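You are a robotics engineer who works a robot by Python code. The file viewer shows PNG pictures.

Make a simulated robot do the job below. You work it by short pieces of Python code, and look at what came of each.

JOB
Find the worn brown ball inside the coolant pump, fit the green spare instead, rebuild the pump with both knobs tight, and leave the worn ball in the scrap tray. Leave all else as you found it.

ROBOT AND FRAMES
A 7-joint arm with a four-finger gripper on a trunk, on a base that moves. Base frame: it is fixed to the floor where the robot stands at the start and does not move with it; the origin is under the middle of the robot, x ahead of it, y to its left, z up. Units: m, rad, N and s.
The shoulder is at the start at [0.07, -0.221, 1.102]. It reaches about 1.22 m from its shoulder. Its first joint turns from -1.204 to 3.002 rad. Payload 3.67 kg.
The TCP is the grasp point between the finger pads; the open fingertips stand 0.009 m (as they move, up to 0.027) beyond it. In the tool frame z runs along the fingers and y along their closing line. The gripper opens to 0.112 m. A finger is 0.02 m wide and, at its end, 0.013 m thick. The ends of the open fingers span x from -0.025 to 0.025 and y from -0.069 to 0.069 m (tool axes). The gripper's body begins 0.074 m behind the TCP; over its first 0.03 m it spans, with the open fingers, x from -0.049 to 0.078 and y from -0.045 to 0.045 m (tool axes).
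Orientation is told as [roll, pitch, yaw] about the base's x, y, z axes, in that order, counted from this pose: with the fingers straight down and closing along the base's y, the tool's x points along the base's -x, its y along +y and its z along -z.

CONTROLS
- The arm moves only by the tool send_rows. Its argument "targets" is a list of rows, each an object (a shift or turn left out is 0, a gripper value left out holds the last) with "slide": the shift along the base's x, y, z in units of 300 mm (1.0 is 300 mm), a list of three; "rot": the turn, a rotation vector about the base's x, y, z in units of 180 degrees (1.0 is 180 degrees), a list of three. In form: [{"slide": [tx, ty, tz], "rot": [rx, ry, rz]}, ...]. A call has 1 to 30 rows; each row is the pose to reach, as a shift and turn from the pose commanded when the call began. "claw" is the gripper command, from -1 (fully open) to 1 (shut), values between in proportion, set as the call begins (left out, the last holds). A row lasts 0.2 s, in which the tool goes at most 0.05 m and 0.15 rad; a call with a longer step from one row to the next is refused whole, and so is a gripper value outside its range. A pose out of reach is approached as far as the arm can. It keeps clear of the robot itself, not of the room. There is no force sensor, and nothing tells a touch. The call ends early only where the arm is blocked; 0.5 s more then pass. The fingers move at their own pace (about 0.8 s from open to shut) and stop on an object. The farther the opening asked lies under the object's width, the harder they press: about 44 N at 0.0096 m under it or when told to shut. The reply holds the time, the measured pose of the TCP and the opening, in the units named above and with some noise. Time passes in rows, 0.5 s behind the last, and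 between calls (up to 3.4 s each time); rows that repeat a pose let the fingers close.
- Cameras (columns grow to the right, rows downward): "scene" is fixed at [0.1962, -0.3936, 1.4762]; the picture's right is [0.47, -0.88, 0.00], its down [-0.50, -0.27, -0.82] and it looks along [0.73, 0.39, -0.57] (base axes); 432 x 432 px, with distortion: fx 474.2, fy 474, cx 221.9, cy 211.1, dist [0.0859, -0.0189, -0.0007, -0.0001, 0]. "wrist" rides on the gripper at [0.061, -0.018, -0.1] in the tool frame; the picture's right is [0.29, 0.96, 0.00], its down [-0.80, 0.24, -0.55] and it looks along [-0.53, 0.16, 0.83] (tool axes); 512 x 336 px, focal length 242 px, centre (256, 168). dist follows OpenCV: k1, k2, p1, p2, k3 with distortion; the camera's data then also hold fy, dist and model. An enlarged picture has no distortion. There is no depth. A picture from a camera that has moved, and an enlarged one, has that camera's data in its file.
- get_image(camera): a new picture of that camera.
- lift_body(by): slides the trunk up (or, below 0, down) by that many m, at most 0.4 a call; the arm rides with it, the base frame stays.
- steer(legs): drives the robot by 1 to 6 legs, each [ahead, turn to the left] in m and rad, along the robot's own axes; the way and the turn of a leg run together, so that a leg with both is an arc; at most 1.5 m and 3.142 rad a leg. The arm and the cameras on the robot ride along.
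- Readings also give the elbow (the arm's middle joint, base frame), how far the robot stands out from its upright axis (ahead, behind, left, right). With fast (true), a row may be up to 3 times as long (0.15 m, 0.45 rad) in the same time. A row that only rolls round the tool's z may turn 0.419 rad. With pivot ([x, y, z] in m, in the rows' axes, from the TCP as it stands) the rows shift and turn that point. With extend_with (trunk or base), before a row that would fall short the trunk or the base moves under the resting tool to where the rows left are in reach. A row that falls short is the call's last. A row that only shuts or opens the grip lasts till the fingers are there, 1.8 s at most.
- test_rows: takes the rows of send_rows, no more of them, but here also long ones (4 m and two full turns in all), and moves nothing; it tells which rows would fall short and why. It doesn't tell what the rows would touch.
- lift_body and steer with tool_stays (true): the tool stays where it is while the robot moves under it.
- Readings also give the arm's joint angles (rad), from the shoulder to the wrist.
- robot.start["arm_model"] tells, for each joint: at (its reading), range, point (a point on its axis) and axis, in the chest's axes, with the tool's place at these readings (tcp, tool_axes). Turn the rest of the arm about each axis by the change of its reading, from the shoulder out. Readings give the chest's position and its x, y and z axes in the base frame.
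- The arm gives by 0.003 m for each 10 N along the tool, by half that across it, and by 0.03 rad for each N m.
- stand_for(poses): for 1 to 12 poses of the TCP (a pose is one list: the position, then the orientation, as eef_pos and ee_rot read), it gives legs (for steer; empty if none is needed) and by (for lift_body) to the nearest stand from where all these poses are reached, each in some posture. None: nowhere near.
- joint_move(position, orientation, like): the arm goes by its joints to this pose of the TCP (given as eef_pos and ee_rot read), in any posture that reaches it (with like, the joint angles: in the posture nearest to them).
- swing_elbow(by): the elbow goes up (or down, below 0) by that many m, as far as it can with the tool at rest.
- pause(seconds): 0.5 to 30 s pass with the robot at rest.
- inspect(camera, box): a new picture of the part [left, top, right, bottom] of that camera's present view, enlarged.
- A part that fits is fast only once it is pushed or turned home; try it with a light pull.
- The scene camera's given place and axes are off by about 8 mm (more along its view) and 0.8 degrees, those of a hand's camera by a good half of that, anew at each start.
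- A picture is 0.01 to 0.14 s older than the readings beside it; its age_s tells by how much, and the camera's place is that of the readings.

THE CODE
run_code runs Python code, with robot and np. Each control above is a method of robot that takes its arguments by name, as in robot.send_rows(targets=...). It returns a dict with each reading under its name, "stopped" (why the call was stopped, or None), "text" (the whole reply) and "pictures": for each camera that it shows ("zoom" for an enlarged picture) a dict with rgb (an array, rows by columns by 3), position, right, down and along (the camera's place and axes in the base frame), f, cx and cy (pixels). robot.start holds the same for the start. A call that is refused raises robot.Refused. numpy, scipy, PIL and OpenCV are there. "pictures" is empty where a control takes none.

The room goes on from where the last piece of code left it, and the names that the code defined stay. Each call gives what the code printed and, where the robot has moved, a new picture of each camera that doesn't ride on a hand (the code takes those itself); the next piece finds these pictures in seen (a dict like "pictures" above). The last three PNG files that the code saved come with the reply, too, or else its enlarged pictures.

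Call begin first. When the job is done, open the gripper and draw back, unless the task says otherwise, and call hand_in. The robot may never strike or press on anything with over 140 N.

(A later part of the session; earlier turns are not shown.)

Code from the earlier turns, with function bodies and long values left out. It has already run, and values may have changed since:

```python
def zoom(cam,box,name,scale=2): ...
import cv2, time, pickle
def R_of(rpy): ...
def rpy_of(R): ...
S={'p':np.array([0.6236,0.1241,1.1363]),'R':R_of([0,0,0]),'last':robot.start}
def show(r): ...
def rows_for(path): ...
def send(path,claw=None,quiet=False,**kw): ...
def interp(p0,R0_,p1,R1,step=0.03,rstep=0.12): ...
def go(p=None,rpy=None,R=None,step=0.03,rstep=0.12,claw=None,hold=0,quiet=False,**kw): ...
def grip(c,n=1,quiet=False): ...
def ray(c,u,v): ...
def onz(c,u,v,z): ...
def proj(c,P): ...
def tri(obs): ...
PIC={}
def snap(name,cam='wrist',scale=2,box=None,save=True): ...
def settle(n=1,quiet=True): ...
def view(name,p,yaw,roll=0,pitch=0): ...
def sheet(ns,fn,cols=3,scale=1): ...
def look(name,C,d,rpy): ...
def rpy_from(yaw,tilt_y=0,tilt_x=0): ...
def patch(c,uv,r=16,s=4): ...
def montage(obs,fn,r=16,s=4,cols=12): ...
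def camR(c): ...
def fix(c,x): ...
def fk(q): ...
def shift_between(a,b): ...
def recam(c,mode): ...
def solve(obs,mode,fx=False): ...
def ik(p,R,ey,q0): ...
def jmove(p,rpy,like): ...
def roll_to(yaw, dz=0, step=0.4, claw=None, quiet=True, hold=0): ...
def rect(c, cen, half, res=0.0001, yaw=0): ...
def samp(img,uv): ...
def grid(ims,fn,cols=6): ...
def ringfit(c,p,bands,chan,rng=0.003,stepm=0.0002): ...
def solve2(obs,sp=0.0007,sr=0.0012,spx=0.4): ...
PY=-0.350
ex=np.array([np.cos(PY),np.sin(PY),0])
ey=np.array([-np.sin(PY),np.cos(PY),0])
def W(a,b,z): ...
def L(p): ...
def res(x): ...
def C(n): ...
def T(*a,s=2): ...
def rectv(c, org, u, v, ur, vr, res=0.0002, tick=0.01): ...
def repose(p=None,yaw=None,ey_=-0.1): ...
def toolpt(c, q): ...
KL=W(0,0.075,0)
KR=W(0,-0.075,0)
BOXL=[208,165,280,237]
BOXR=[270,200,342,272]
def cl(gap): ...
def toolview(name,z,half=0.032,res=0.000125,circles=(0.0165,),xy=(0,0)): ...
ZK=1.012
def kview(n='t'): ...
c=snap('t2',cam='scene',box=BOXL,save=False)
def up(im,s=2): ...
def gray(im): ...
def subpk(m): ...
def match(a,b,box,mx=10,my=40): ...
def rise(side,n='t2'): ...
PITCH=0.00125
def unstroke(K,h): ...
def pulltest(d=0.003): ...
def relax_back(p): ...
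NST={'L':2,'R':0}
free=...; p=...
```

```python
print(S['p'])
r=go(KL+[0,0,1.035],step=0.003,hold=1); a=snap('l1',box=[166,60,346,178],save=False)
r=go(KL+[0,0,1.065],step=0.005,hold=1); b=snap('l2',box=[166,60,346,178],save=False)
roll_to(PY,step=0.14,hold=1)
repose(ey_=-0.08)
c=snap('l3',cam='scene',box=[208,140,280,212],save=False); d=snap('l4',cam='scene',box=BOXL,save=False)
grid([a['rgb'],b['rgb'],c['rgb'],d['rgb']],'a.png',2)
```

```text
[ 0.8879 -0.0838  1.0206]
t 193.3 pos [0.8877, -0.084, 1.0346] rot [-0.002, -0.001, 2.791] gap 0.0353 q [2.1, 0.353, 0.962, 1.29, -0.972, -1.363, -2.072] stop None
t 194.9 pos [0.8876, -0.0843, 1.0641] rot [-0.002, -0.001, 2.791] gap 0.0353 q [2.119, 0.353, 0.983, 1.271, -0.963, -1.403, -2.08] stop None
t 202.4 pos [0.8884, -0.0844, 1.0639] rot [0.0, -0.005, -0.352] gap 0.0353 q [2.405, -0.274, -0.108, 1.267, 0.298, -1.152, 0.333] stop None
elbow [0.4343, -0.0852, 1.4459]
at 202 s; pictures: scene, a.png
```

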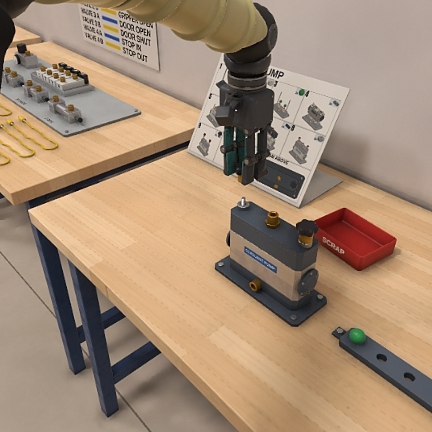

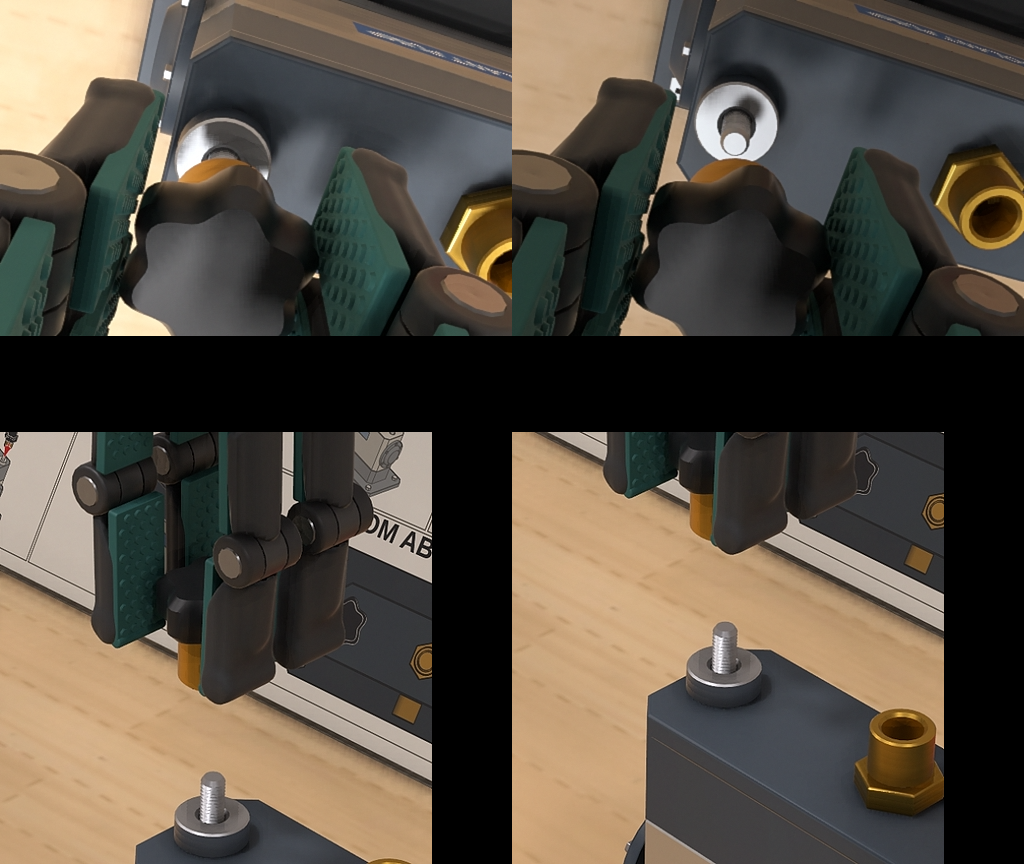

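```python
def hp(im): g=gray(im); return cv2.GaussianBlur(g,(0,0),1)-cv2.GaussianBlur(g,(0,0),8)
for a,b,cen in [('c1z','c9z',(-0.13,0.0)),('c12z','c11z',(-0.14,0.0)),('c4z','c9z',(-0.13,0.0)),('c0z','c3z',(-0.11,0.02)),('c10z','c9z',(-0.085,0.05))]:
    zs=np.arange(0.81,0.83,0.0005); sc=[]
    for z in zs:
        A=hp(rect(C(a),W(*cen,z),0.03,0.0004,PY));B=hp(rect(C(b),W(*cen,z),0.03,0.0004,PY)); sc.append(np.corrcoef(A.ravel(),B.ravel())[0,1])
    print(a,b,zs[np.argmax(sc)].round(4),np.max(sc).round(2))
snap('sc',cam='scene',save=False)
grid([rectv(C(v),W(0,0,0.82),-ey,ex,(-0.45,0.65),(-0.35,0.35),0.0014,0.05) for v in ('sc','w1','c4','c5')],'a.png',2)
```

```text
c1z c9z 0.824 0.06
c12z c11z 0.8205 0.08
c4z c9z 0.821 0.85
c0z c3z 0.8215 0.84
c10z c9z 0.8215 0.84
at 202 s; pictures: a.png
```

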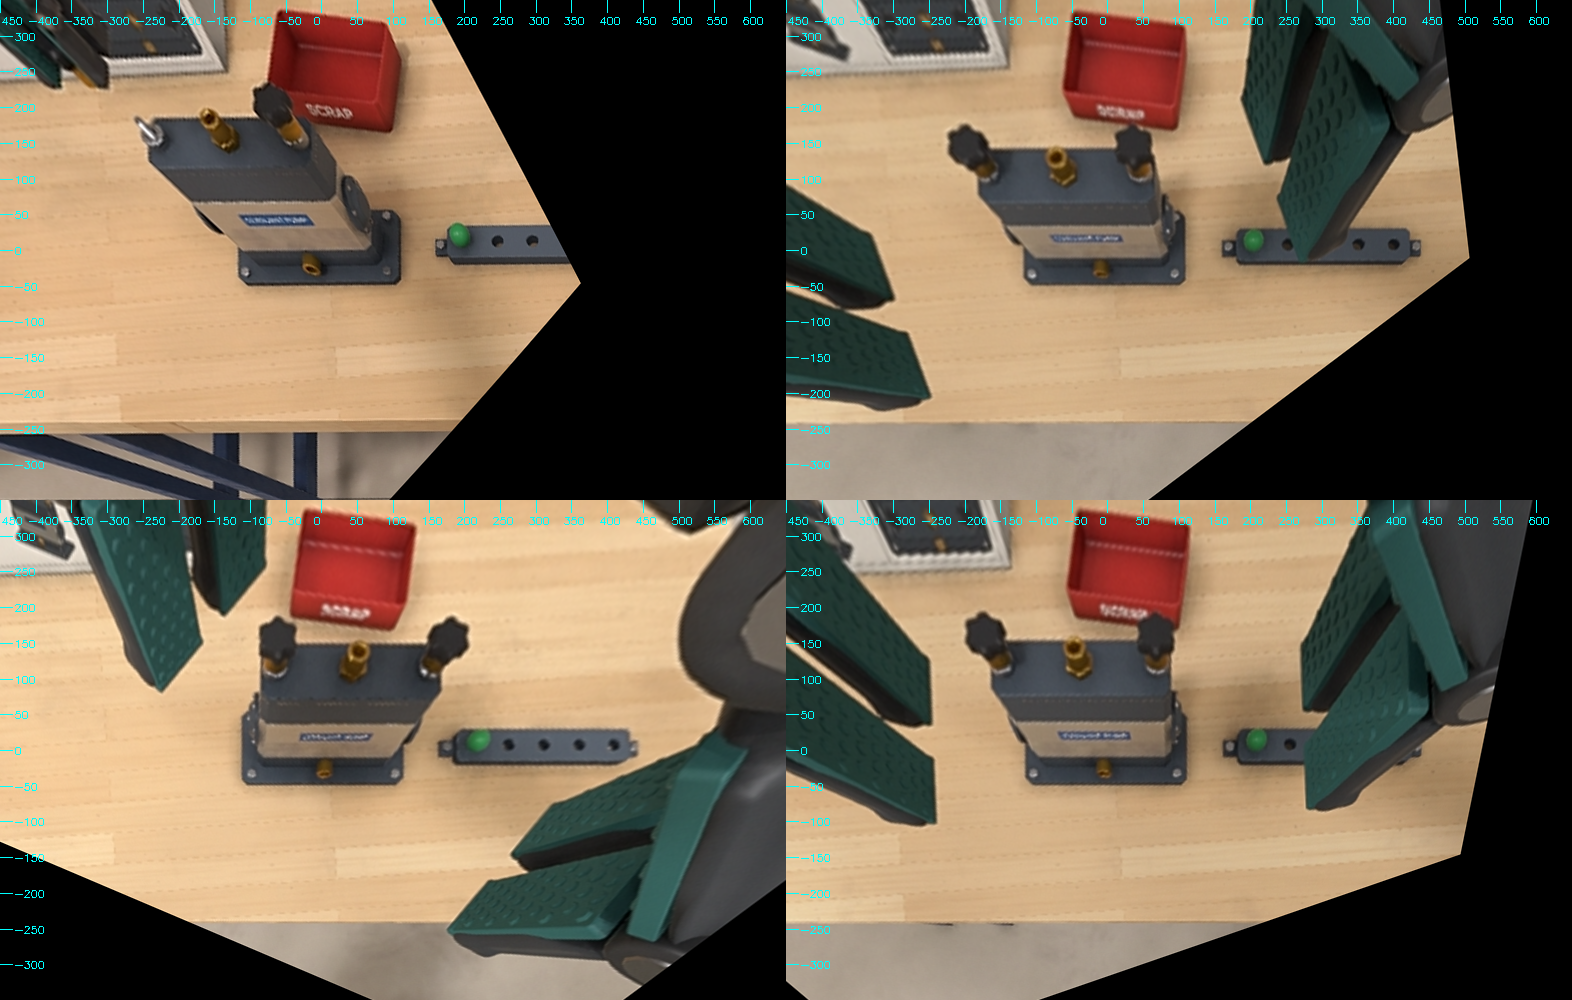

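```python
def circ(im,c,cen,r,s=1,col=(255,0,0)):
    t=np.linspace(0,2*np.pi,90); pts=proj(c,np.array(cen)+r*np.stack([np.cos(t),np.sin(t),0*t],1))*s-0.5
    cv2.polylines(im,[np.round(pts*16).astype(np.int32)],True,col,1,cv2.LINE_AA,4)
snap('l5',box=[206,70,306,136],save=False)
ims=[]
for n,s_ in (('l4',3),('l5',2)):
    c=C(n); im=up(c['rgb'],s_)
    for z,r in ((0.966,0.012),(0.974,0.012),(0.991,0.003)): circ(im,c,KL+[0,0,z],r,s_)
    uv=(proj(c,KL+[0,0,0.978])*s_).astype(int); ims.append(im[max(0,uv[1]-220):uv[1]+220,uv[0]-220:uv[0]+220])
grid(ims,'a.png',2)
```

```text
at 202 s; pictures: a.png
```

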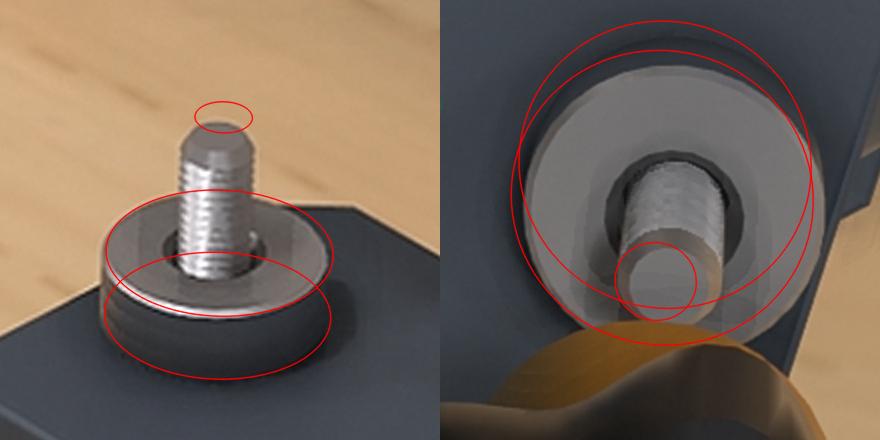

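```python
ZT=0.8213
PKL=W(-0.02,0.27,0); PKR=W(-0.12,0.27,0)
def szoom(n,p,half=36):
    uv=proj(C('sc'),np.array(p)); u=int(np.clip(uv[0],half,432-half)); v=int(np.clip(uv[1],half,432-half))
    return snap(n,cam='scene',box=[u-half,v-half,u+half,v+half],save=False)['rgb']
go(PKL+[0,0,1.065],quiet=True); go(PKL+[0,0,0.875],step=0.025,hold=1); 
ims=[szoom('t',PKL+[0,0,0.84])]
go(PKL+[0,0,0.862],step=0.004,hold=2); ims.append(szoom('t',PKL+[0,0,0.84])); a=snap('pa',box=[166,60,346,178],save=False)
go(PKL+[0,0,0.8585],step=0.001,hold=2); ims.append(szoom('t',PKL+[0,0,0.84])); ims+=[a['rgb'],snap('pb',box=[166,60,346,178],save=False)['rgb']]
grid(ims,'a.png',3)
```

```text
t 206.5 pos [0.9342, 0.1058, 0.875] rot [0.0, -0.007, -0.352] gap 0.0353 q [2.033, -0.276, 0.264, 0.942, -0.138, -1.077, 0.78] stop None
t 207.9 pos [0.9366, 0.1066, 0.861] rot [0.0, -0.007, -0.352] gap 0.0353 q [2.018, -0.278, 0.26, 0.941, -0.138, -1.063, 0.78] stop None
t 209.2 pos [0.9355, 0.1067, 0.8586] rot [-0.001, -0.005, -0.352] gap 0.0353 q [2.014, -0.279, 0.258, 0.937, -0.138, -1.063, 0.78] stop None
at 209 s; pictures: scene, a.png
```

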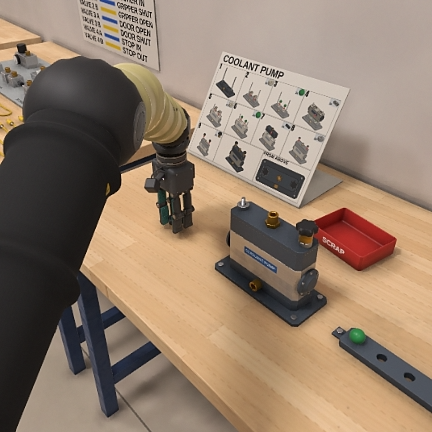

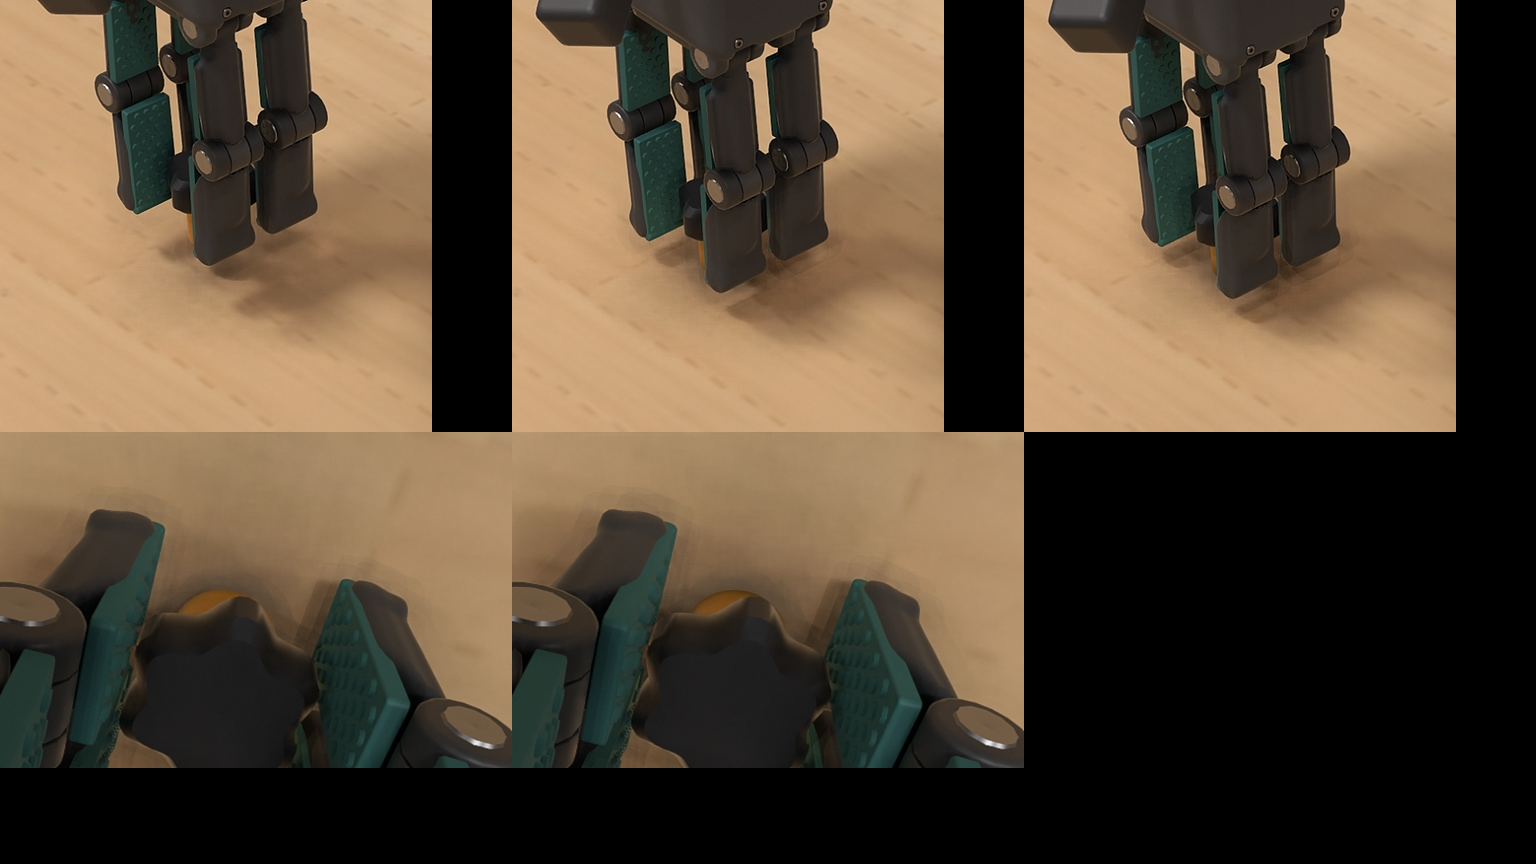

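```python
def probe(n=3,d=0.001,off=0.02,stop=True):
    cen=S['p']+[0,0,off]; a=szoom('pr0',cen); cc=C('pr0'); uv=proj(cc,cen); k=(proj(cc,cen+[0,0,0.01])-uv)/10
    u,v=uv.astype(int); box=(u-45,v-45,u+45,v+45); prev=0; low=0
    for i in range(n):
        r=go(S['p']-[0,0,d],hold=2,quiet=True); b=szoom('pr1',cen); dx,dy,s=match(a,b,box,mx=15,my=50)
        print('cmd z %.4f read %.4f moved %.2f mm (dx %.1f s %.2f)'%(S['p'][2],r['eef_pos'][2],dy/k[1],dx,s),r['joint angles'])
        m=prev-dy/k[1]; prev=dy/k[1]
        low=low+1 if m<0.3*d*1000 else 0
        if stop and low>=2: return True
    return False
probe(3)
```

```text
cmd z 0.8575 read 0.8576 moved -0.39 mm (dx 0.4 s 0.98) [2.012, -0.279, 0.258, 0.937, -0.138, -1.063, 0.78]
cmd z 0.8565 read 0.8576 moved -0.37 mm (dx -0.6 s 0.98) [2.012, -0.281, 0.258, 0.935, -0.138, -1.063, 0.78]
cmd z 0.8555 read 0.8576 moved -0.84 mm (dx -0.2 s 0.99) [2.011, -0.279, 0.258, 0.935, -0.138, -1.063, 0.78]
at 211 s; pictures: scene, 306_zoom.png, 308_zoom.png, 310_zoom.png
```

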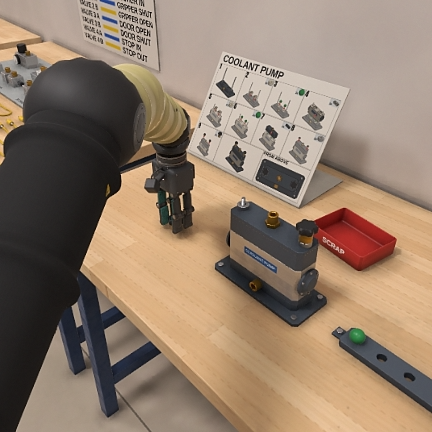

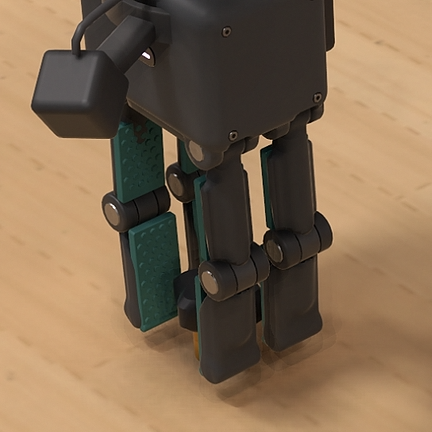

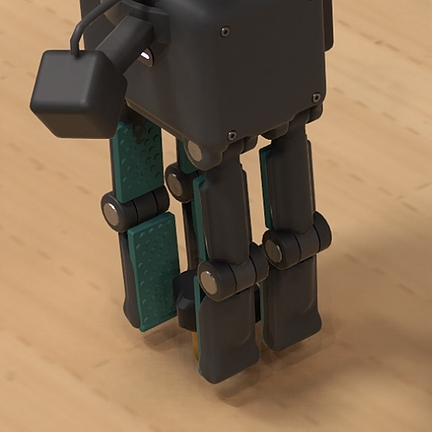

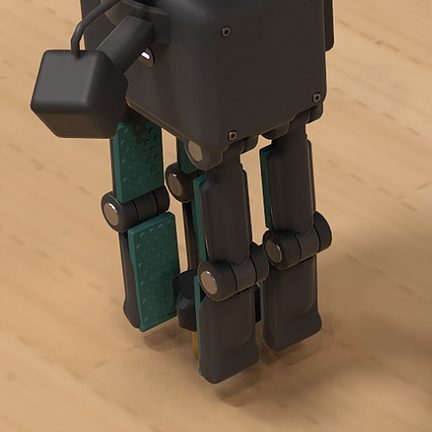

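```python
go(PKL+[0,0,0.8578],hold=2); grip(cl(0.042),2); grip(cl(0.056),1)
a=kview()
go(PKL+[0,0,0.92],step=0.012); b=szoom('t',PKL+[0,0,0.84])
go(PKL+[0,0,1.07],quiet=True)
repose(KR+[0,0,1.07],PY+np.radians(-120),ey_=-0.1)
go(KR+[0,0,1.045],step=0.015,hold=2)
snap('g0',box=[176,80,336,185],save=False)
grid([a,b,toolview('g0',1.045-1.007,circles=(0.019,))],'a.png',3)
```

```text
t 212.0 pos [0.9356, 0.1073, 0.8576] rot [0.0, -0.005, -0.352] gap 0.0353 q [2.012, -0.279, 0.258, 0.935, -0.138, -1.063, 0.78] stop None
t 213.0 pos [0.9359, 0.1071, 0.8573] rot [0.0, -0.005, -0.352] gap 0.042 q [2.011, -0.279, 0.258, 0.935, -0.138, -1.063, 0.78] stop None
t 213.7 pos [0.9355, 0.1072, 0.8578] rot [0.0, -0.004, -0.352] gap 0.0557 q [2.012, -0.279, 0.258, 0.937, -0.138, -1.063, 0.78] stop None
t 215.2 pos [0.9374, 0.1074, 0.9195] rot [0.0, -0.005, -0.352] gap 0.0557 q [2.079, -0.272, 0.271, 0.93, -0.122, -1.133, 0.771] stop None
t 219.4 pos [0.8368, -0.2246, 1.0703] rot [-0.004, 0.003, -2.445] gap 0.0557 q [2.48, -0.239, -0.3, 1.477, 0.419, -1.098, 2.143] stop None
elbow [0.413, -0.1087, 1.4806]
t 220.2 pos [0.8347, -0.2246, 1.0444] rot [-0.002, 0.001, -2.443] gap 0.0557 q [2.47, -0.206, -0.251, 1.496, 0.368, -1.044, 2.176] stop None
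at 220 s; pictures: scene, a.png
```

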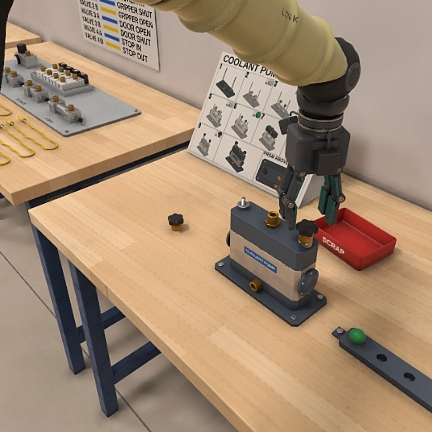

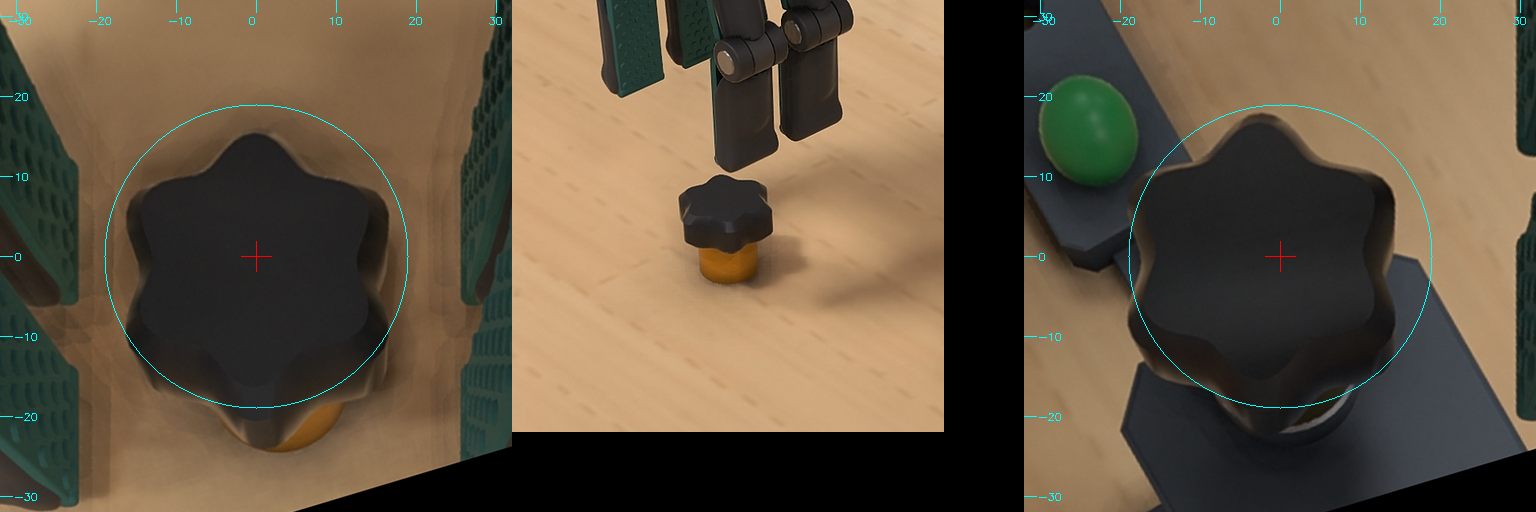

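```python
go(KR+[0,0,ZK],step=0.008,hold=2); roll_to(PY+np.radians(-100)); roll_to(PY+np.radians(-120),hold=2); show(S['last']); print(KR)
ims=[kview()]
p,free=unstroke(KR,0.0); NST['R']+=1; ims.append(kview())
relax_back(p); h=rise('R')/1000
ims.append(PIC['t2']['rgb'])
grid(ims,'a.png',3)
```

```text
t 221.8 pos [0.8365, -0.2256, 1.0113] rot [-0.002, 0.001, -2.443] gap 0.0557 q [2.436, -0.204, -0.246, 1.513, 0.379, -0.995, 2.168] stop None
t 223.4 pos [0.8369, -0.2242, 1.0118] rot [-0.005, 0.0, -2.448] gap 0.0557 q [2.436, -0.202, -0.243, 1.511, 0.375, -0.993, 2.175] stop None
[ 0.8365 -0.2248  0.    ]
gap 0.0351 t 233.1 pos [0.8377, -0.2259, 1.0136] rot [-0.001, 0.002, 2.792] gap 0.0351 q [2.234, 0.557, 0.775, 1.511, -0.969, -1.262, -2.161] stop None
pull: dz read 0.0000 shift [ 0.17 -0.16  1.  ]
rise 1.01 mm (dx 1.0, score 0.94)
at 239 s; pictures: scene, a.png
```

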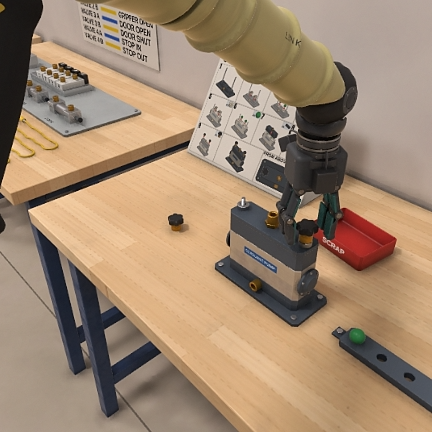

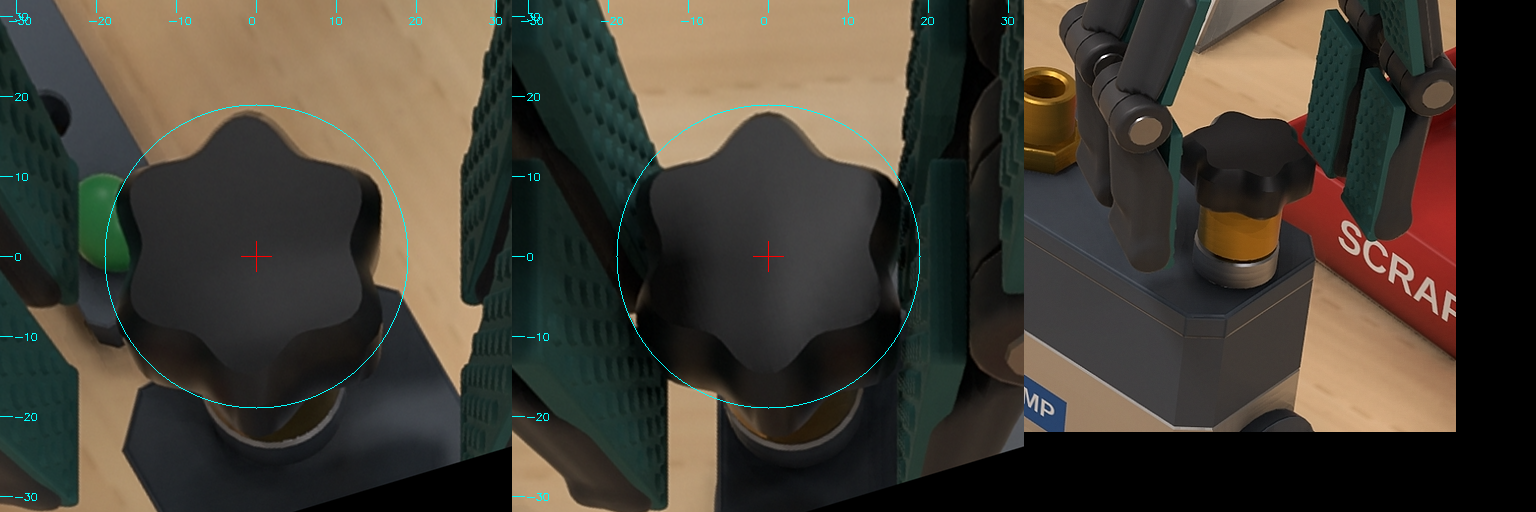

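```python
for i in range(5):
    p,free=unstroke(KR,h); NST['R']+=1
    if free: break
    relax_back(p); h=rise('R')/1000
    if not 0.0005<h<0.0062: break
print(NST,free)
grid([PIC['pa']['rgb'],PIC['pb']['rgb'],PIC['t2']['rgb']],'a.png',3)
```

```text
gap 0.0351 t 249.2 pos [0.8383, -0.226, 1.0133] rot [0.001, 0.003, 2.787] gap 0.0351 q [2.229, 0.56, 0.785, 1.511, -0.979, -1.267, -2.15] stop None
pull: dz read 0.0001 shift [ 0.3  -0.29  0.99]
rise 2.03 mm (dx 1.1, score 0.95)
gap 0.0354 t 264.9 pos [0.8379, -0.2261, 1.0164] rot [0.001, 0.003, 2.792] gap 0.0354 q [2.232, 0.562, 0.785, 1.511, -0.977, -1.269, -2.155] stop None
pull: dz read 0.0000 shift [0.66 0.32 0.99]
rise 3.06 mm (dx 1.4, score 0.96)
gap 0.0352 t 280.6 pos [0.8375, -0.2273, 1.0171] rot [-0.001, 0.004, 2.788] gap 0.0352 q [2.229, 0.565, 0.796, 1.513, -0.984, -1.272, -2.15] stop None
pull: dz read 0.0000 shift [0.6  0.29 0.99]
rise 4.11 mm (dx 1.8, score 0.95)
gap 0.0352 t 296.2 pos [0.8369, -0.2257, 1.0183] rot [0.005, 0.005, 2.792] gap 0.0352 q [2.222, 0.567, 0.806, 1.511, -0.995, -1.285, -2.147] stop None
pull: dz read 0.0005 shift [-0.01 -2.6   0.99]
{'L': 5, 'R': 5} True
at 297 s; pictures: scene, a.png
```

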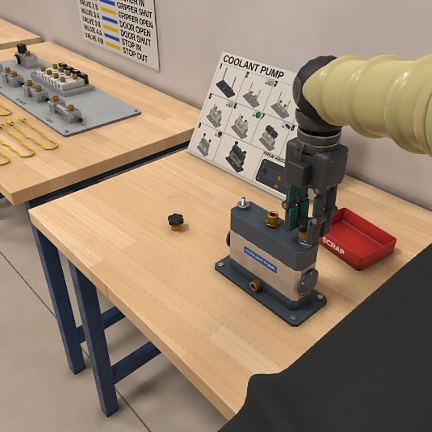

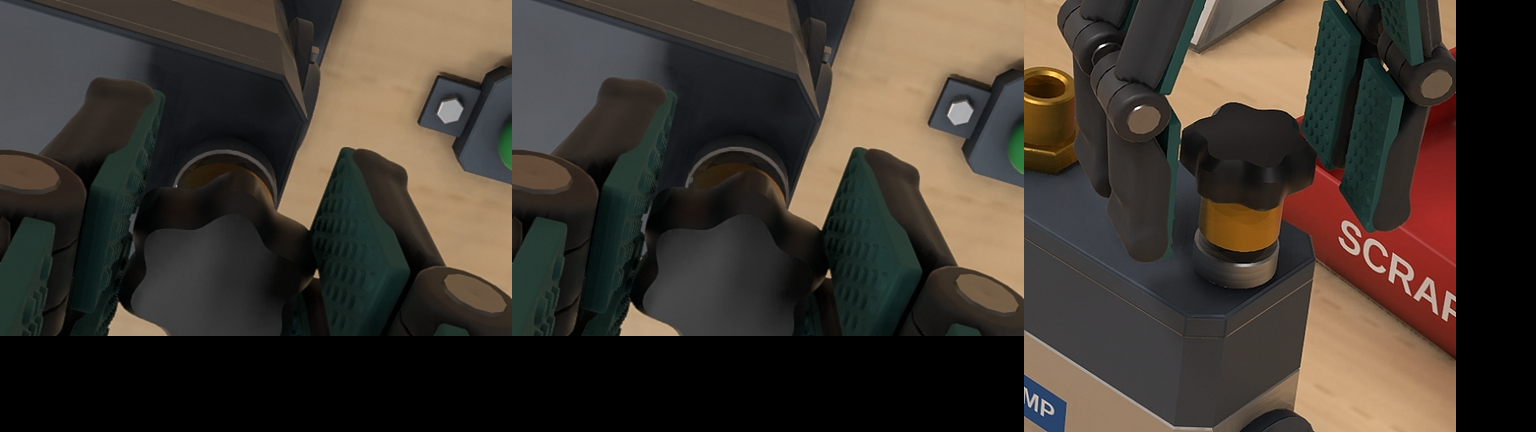

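```python
p,free=pulltest(0.003); show(S['last'])
if free:
    p,free=pulltest(0.003); show(S['last'])
grid([PIC['pa']['rgb'],PIC['pb']['rgb']],'a.png',3)
```

```text
pull: dz read 0.0049 shift [ 0.96 -4.09  0.99]
t 297.9 pos [0.8372, -0.2261, 1.0237] rot [0.0, 0.002, 2.795] gap 0.0352 q [2.225, 0.569, 0.81, 1.508, -0.988, -1.29, -2.154] stop None
pull: dz read 0.0035 shift [ 1.85 -9.9   0.99]
t 299.0 pos [0.8361, -0.2259, 1.0272] rot [0.0, 0.001, 2.794] gap 0.0352 q [2.231, 0.569, 0.81, 1.508, -0.983, -1.293, -2.154] stop None
at 299 s; pictures: scene, a.png
```

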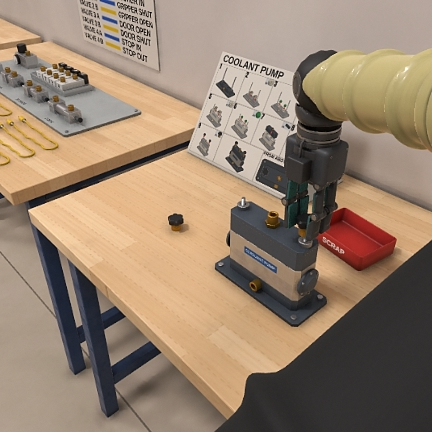

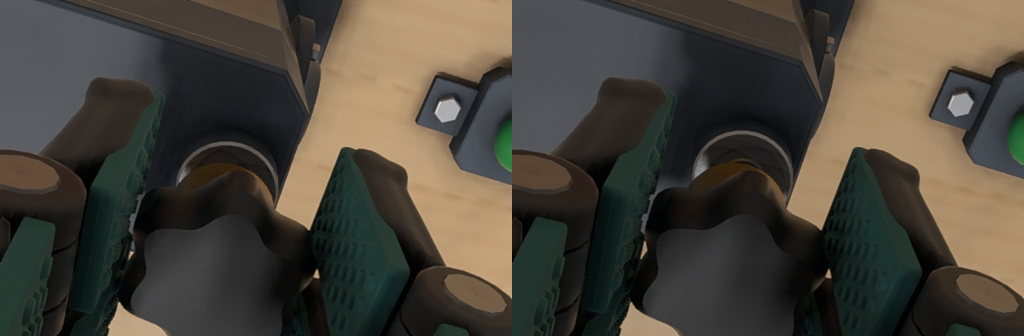

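```python
go(KR+[0,0,1.065],step=0.005,hold=1)
roll_to(PY,step=0.14,hold=1); repose(ey_=-0.1)
ims=[szoom('rodR',KR+[0,0,0.98])]
go(PKR+[0,0,1.065],quiet=True); repose(ey_=-0.05); go(PKR+[0,0,0.875],step=0.025,hold=1)
go(PKR+[0,0,0.861],step=0.004,hold=2)
print(probe(6))
ims.append(PIC['pr1']['rgb'])
grid(ims,'a.png',3)
```

```text
t 300.9 pos [0.836, -0.2248, 1.0656] rot [0.0, -0.001, 2.794] gap 0.0352 q [2.267, 0.562, 0.817, 1.482, -0.951, -1.342, -2.171] stop None
t 309.2 pos [0.8373, -0.2241, 1.0652] rot [0.004, 0.0, -0.354] gap 0.0352 q [2.471, -0.253, -0.316, 1.482, 0.445, -1.094, 0.035] stop None
elbow [0.4129, -0.1027, 1.4775]
Traceback (most recent call last):
  File "code36", line 5, in <module>
    go(PKR+[0,0,1.065],quiet=True); repose(ey_=-0.05); go(PKR+[0,0,0.875],step=0.025,hold=1)
                                    ~~~~~~^^^^^^^^^^^
  File "code19", line 6, in repose
    S['yaw']=yaw; return jmove(p,[0,0,(yaw+np.pi)%(2*np.pi)-np.pi],q)
                         ~~~~~^^^^^^^^^^^^^^^^^^^^^^^^^^^^^^^^^^^^^^^
  File "code13", line 14, in jmove
    r=robot.joint_move(position=list(map(float,p)),orientation=list(map(float,rpy)),like=list(map(float,like))); S['last']=r
Refused: it found no way there; nothing moved
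at 312 s; pictures: scene, 396_zoom.png
```

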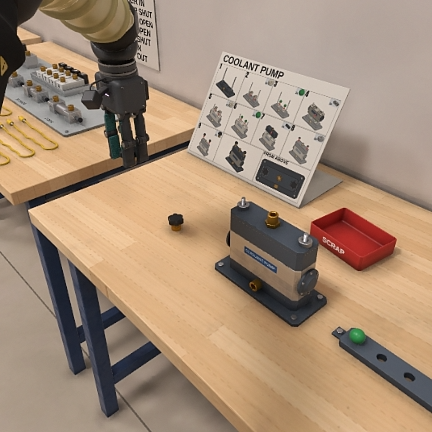

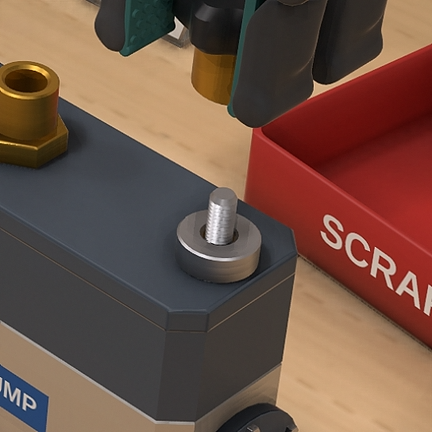

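```python
show(S['last']); print(S['p'])
go(PKR+[0,0,0.875],step=0.025,hold=1)
go(PKR+[0,0,0.861],step=0.004,hold=2)
print(probe(6))
grid([PIC['pr1']['rgb']],'a.png',3)
```

```text
t 312.3 pos [0.8438, 0.1414, 1.0641] rot [0.004, 0.002, -0.354] gap 0.0352 q [2.375, -0.257, 0.398, 1.176, -0.106, -1.171, 0.857] stop None
[0.8421 0.1405 1.065 ]
t 314.6 pos [0.8435, 0.141, 0.8762] rot [0.002, 0.0, -0.354] gap 0.0352 q [2.171, -0.255, 0.407, 1.25, -0.244, -0.925, 0.941] stop None
t 315.8 pos [0.8423, 0.1411, 0.8597] rot [0.002, 0.0, -0.354] gap 0.0352 q [2.155, -0.26, 0.4, 1.253, -0.246, -0.906, 0.941] stop None
cmd z 0.8600 read 0.8600 moved -0.81 mm (dx 0.9 s 1.00) [2.155, -0.26, 0.4, 1.253, -0.246, -0.906, 0.941]
cmd z 0.8590 read 0.8595 moved -0.81 mm (dx 1.1 s 0.99) [2.154, -0.26, 0.4, 1.253, -0.246, -0.906, 0.941]
cmd z 0.8580 read 0.8572 moved -1.88 mm (dx 1.8 s 0.99) [2.152, -0.262, 0.398, 1.251, -0.246, -0.904, 0.941]
cmd z 0.8570 read 0.8572 moved -2.39 mm (dx 1.7 s 0.99) [2.154, -0.26, 0.398, 1.255, -0.246, -0.902, 0.941]
cmd z 0.8560 read 0.8572 moved -2.36 mm (dx 1.8 s 0.99) [2.154, -0.26, 0.398, 1.255, -0.246, -0.902, 0.941]
cmd z 0.8550 read 0.8587 moved -2.64 mm (dx 1.8 s 0.99) [2.155, -0.26, 0.398, 1.257, -0.246, -0.901, 0.941]
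True
at 320 s; pictures: scene, a.png
```

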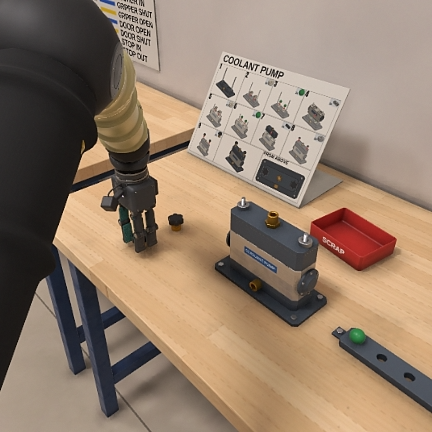

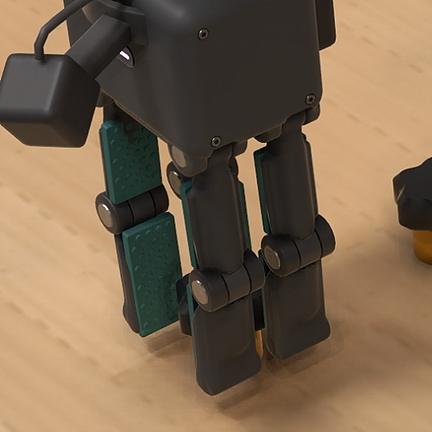

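```python
go(PKR+[0,0,0.8578],hold=2,quiet=True); grip(cl(0.042),2,True); grip(cl(0.056),1,True)
a=kview()
go(PKR+[0,0,0.92],step=0.012,quiet=True); b=szoom('t',PKR+[0,0,0.84])
go(PKR+[0,0,1.06],quiet=True)
go(KL+[0,0,1.06],quiet=True); repose(ey_=-0.1); grip(cl(0.040),1,True)
go(KL+[0,0,1.02],step=0.012,hold=2)
def tv(n,zw,circles=(0.012,),box=[176,80,336,185],**k):
    snap(n,box=box,save=False); return toolview(n,S['p'][2]-zw,circles=circles,**k)
c=tv('g0',0.974)
go(KL+[0,0,0.998],step=0.006,hold=2)
d=tv('g1',0.974); e=szoom('t',KL+[0,0,0.98])
grid([a,b,c,d,e],'a.png',3)
```

```text
t 328.8 pos [0.8862, -0.084, 1.0595] rot [0.0, -0.002, -0.351] gap 0.0559 q [2.403, -0.23, -0.044, 1.274, 0.22, -1.129, 0.379] stop None
elbow [0.4359, -0.1032, 1.4536]
t 330.7 pos [0.889, -0.0834, 1.0195] rot [0.0, -0.002, -0.351] gap 0.0402 q [2.37, -0.202, 0.002, 1.297, 0.164, -1.066, 0.415] stop None
t 332.1 pos [0.8876, -0.0843, 0.9994] rot [0.0, -0.002, -0.351] gap 0.0402 q [2.351, -0.202, 0.002, 1.311, 0.164, -1.033, 0.414] stop None
at 332 s; pictures: scene, a.png
```

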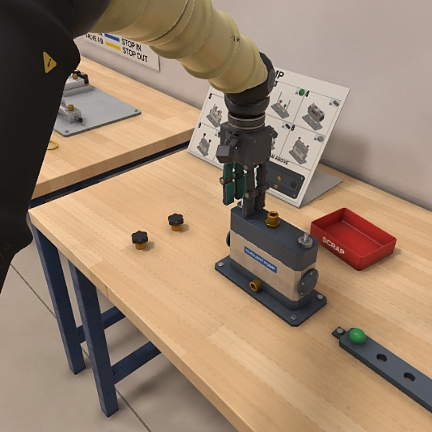

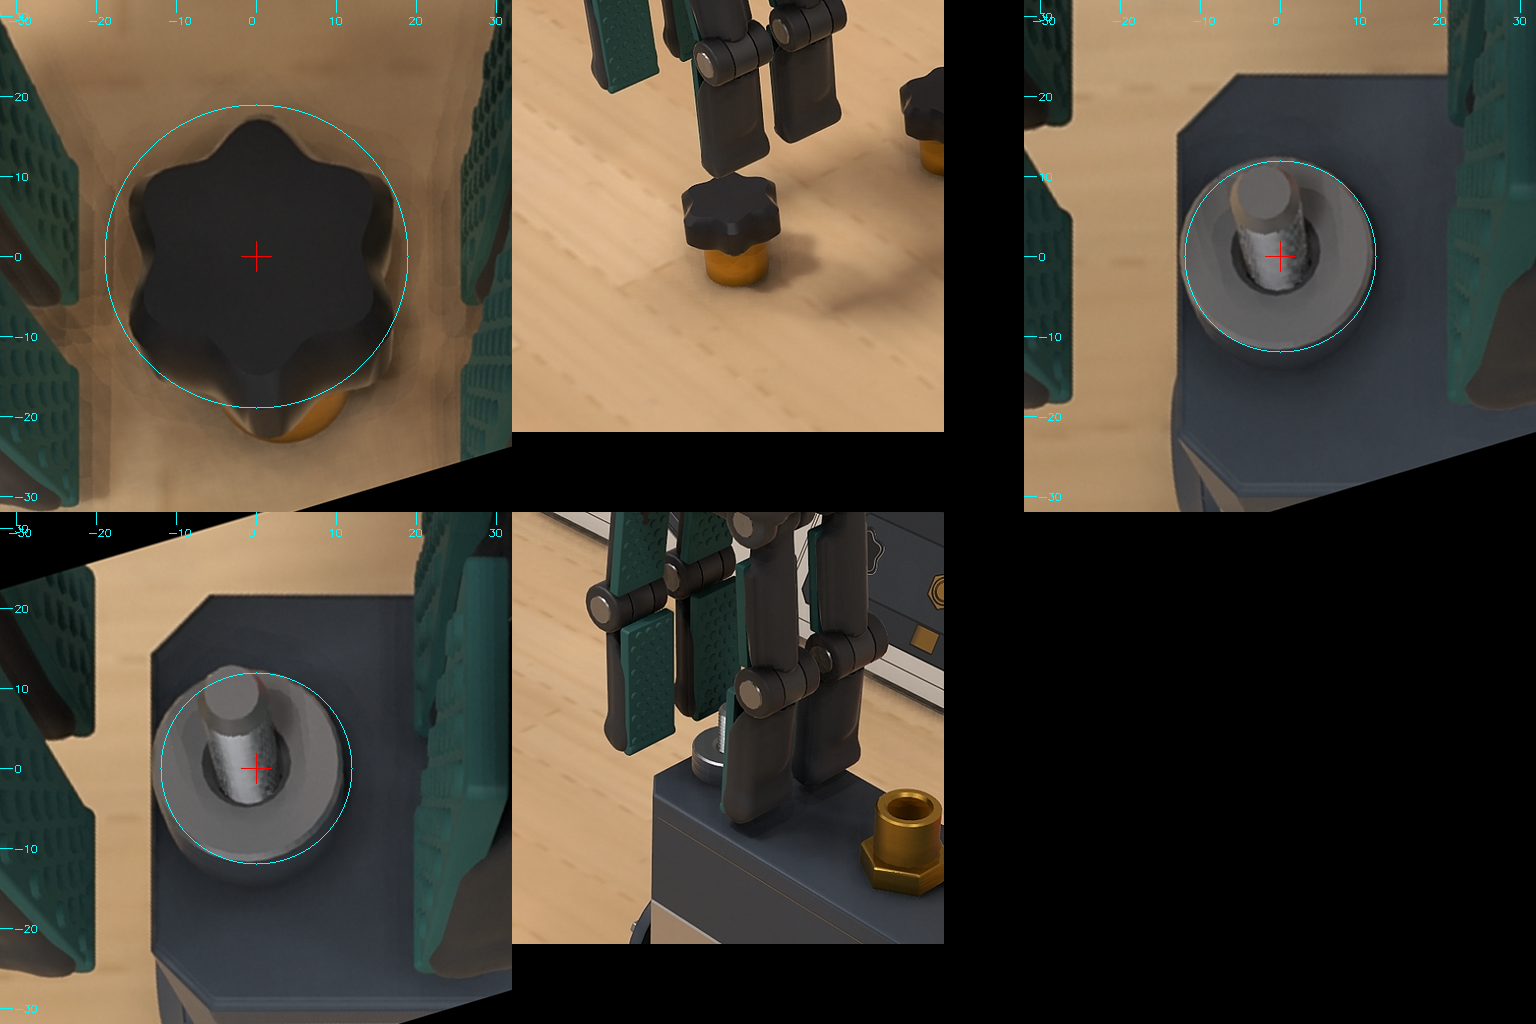

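```python
go(S['p']+0.001*ey-[0,0,0.002],hold=2)
print(probe(7))
grid([PIC['pr1']['rgb'],tv('g1',0.974)],'a.png',3)
```

```text
t 332.7 pos [0.889, -0.083, 0.9963] rot [0.0, -0.002, -0.351] gap 0.0402 q [2.347, -0.204, 0.002, 1.309, 0.164, -1.031, 0.415] stop None
cmd z 0.9950 read 0.9957 moved -1.56 mm (dx -0.2 s 0.97) [2.349, -0.206, 0.003, 1.314, 0.164, -1.028, 0.415]
cmd z 0.9940 read 0.9950 moved -2.80 mm (dx -0.5 s 0.94) [2.347, -0.204, 0.003, 1.314, 0.164, -1.026, 0.415]
cmd z 0.9930 read 0.9927 moved -3.60 mm (dx 0.0 s 0.98) [2.346, -0.204, 0.002, 1.312, 0.164, -1.026, 0.415]
cmd z 0.9920 read 0.9927 moved -3.60 mm (dx 0.0 s 0.98) [2.346, -0.204, 0.002, 1.312, 0.164, -1.026, 0.415]
cmd z 0.9910 read 0.9927 moved -3.60 mm (dx -0.0 s 0.99) [2.344, -0.206, 0.002, 1.311, 0.164, -1.028, 0.415]
True
at 336 s; pictures: scene, a.png
```

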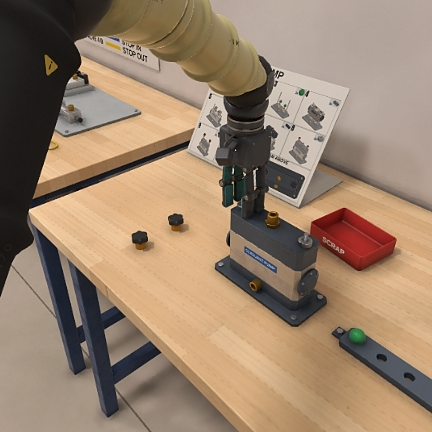

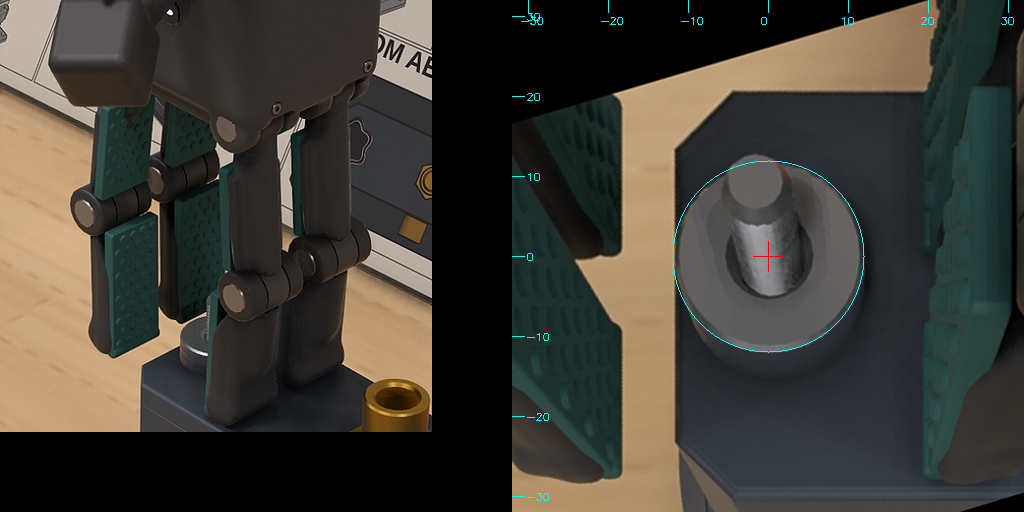

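```python
go(S['p']+[0,0,0.005],hold=1,quiet=True); ZW=0.9942; go([*S['p'][:2],ZW],hold=2)
r=grip(cl(0.016),3); ims=[tv('g1',0.974)]
go(S['p']+[0,0,0.008],step=0.002,hold=1)
go([*S['p'][:2],1.035],step=0.005,hold=1)
snap('wL',box=[176,80,336,185],save=False); ims.append(toolview('wL',ZW-0.974,circles=(0.012,))); ims.append(szoom('t',KL+[0,0,1.0]))
grid(ims,'a.png',3)
```

```text
t 337.4 pos [0.8885, -0.082, 0.9943] rot [0.0, -0.002, -0.351] gap 0.0402 q [2.347, -0.206, 0.003, 1.312, 0.164, -1.028, 0.415] stop None
t 338.4 pos [0.8886, -0.0822, 0.994] rot [0.0, -0.002, -0.351] gap 0.0216 q [2.346, -0.204, 0.003, 1.312, 0.164, -1.028, 0.415] stop None
t 339.7 pos [0.8885, -0.0827, 1.0019] rot [0.0, -0.003, -0.351] gap 0.0216 q [2.356, -0.206, 0.003, 1.311, 0.164, -1.037, 0.415] stop None
t 341.4 pos [0.8886, -0.083, 1.036] rot [0.001, -0.002, -0.351] gap 0.0216 q [2.381, -0.201, 0.003, 1.286, 0.161, -1.087, 0.419] stop None
at 341 s; pictures: scene, a.png
```

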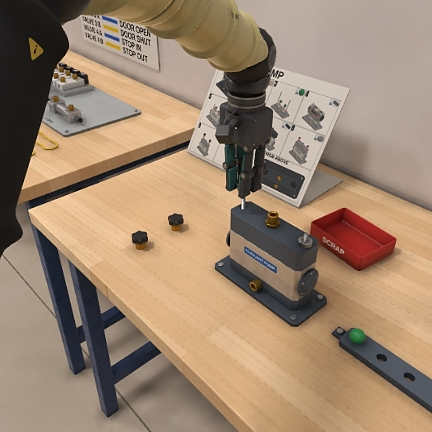

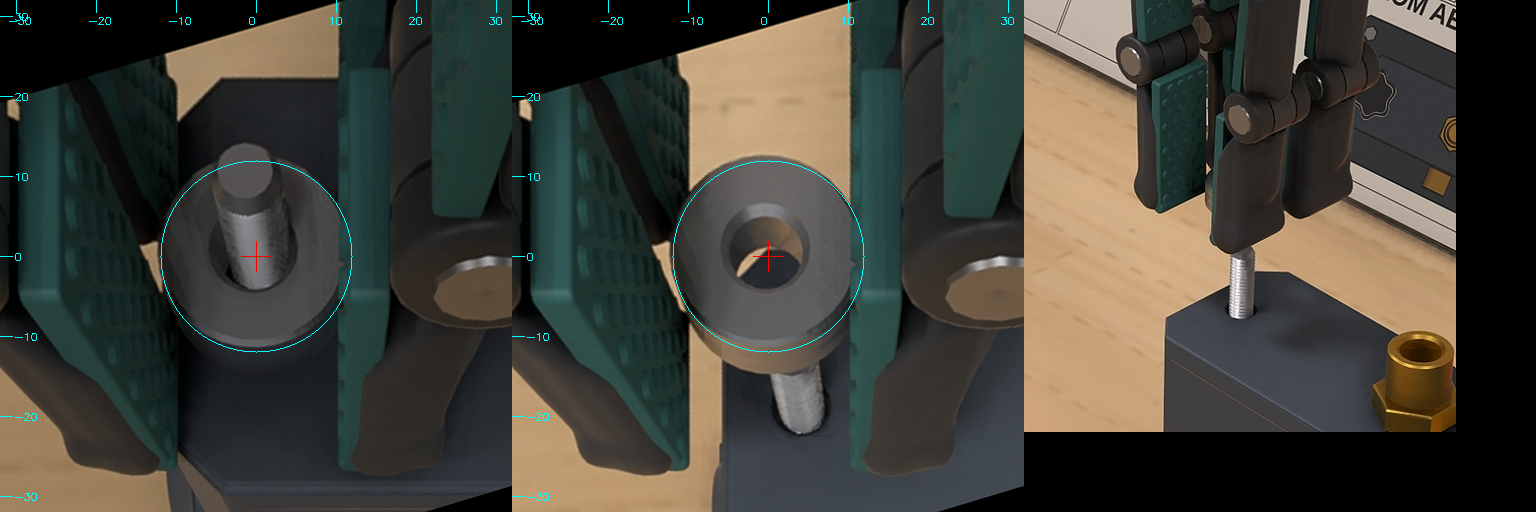

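```python
PWL=W(-0.03,0.36,0); PWR=W(-0.12,0.18,0)
go([*S['p'][:2],1.06],quiet=True); go(PWL+[0,0,1.06],quiet=True); go(PWL+[0,0,0.865],step=0.025,hold=1); go(PWL+[0,0,0.8515],step=0.004,hold=2)
print(probe(6))
grid([PIC['pr1']['rgb'],tv('g1',S['p'][2]-(ZW-0.974))],'a.png',3)
```

```text
t 346.6 pos [0.956, 0.1944, 0.8644] rot [0.0, -0.002, -0.351] gap 0.0216 q [1.848, -0.37, 0.309, 0.583, -0.211, -1.257, 0.853] stop None
t 347.8 pos [0.957, 0.1942, 0.8509] rot [0.0, -0.002, -0.351] gap 0.0216 q [1.833, -0.37, 0.304, 0.579, -0.213, -1.246, 0.853] stop None
cmd z 0.8505 read 0.8503 moved -1.07 mm (dx 1.1 s 0.97) [1.831, -0.37, 0.304, 0.579, -0.213, -1.244, 0.852]
cmd z 0.8495 read 0.8501 moved -1.41 mm (dx 2.0 s 0.99) [1.831, -0.37, 0.304, 0.578, -0.213, -1.244, 0.852]
cmd z 0.8485 read 0.8491 moved -1.66 mm (dx 2.4 s 0.94) [1.829, -0.37, 0.302, 0.576, -0.213, -1.246, 0.852]
cmd z 0.8475 read 0.8476 moved -2.96 mm (dx 3.1 s 0.97) [1.826, -0.372, 0.302, 0.572, -0.215, -1.246, 0.852]
cmd z 0.8465 read 0.8476 moved -2.95 mm (dx 3.1 s 0.98) [1.824, -0.372, 0.3, 0.571, -0.215, -1.248, 0.852]
cmd z 0.8455 read 0.8476 moved -3.08 mm (dx 2.9 s 0.97) [1.824, -0.374, 0.3, 0.569, -0.215, -1.248, 0.852]
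True
at 352 s; pictures: scene, a.png
```

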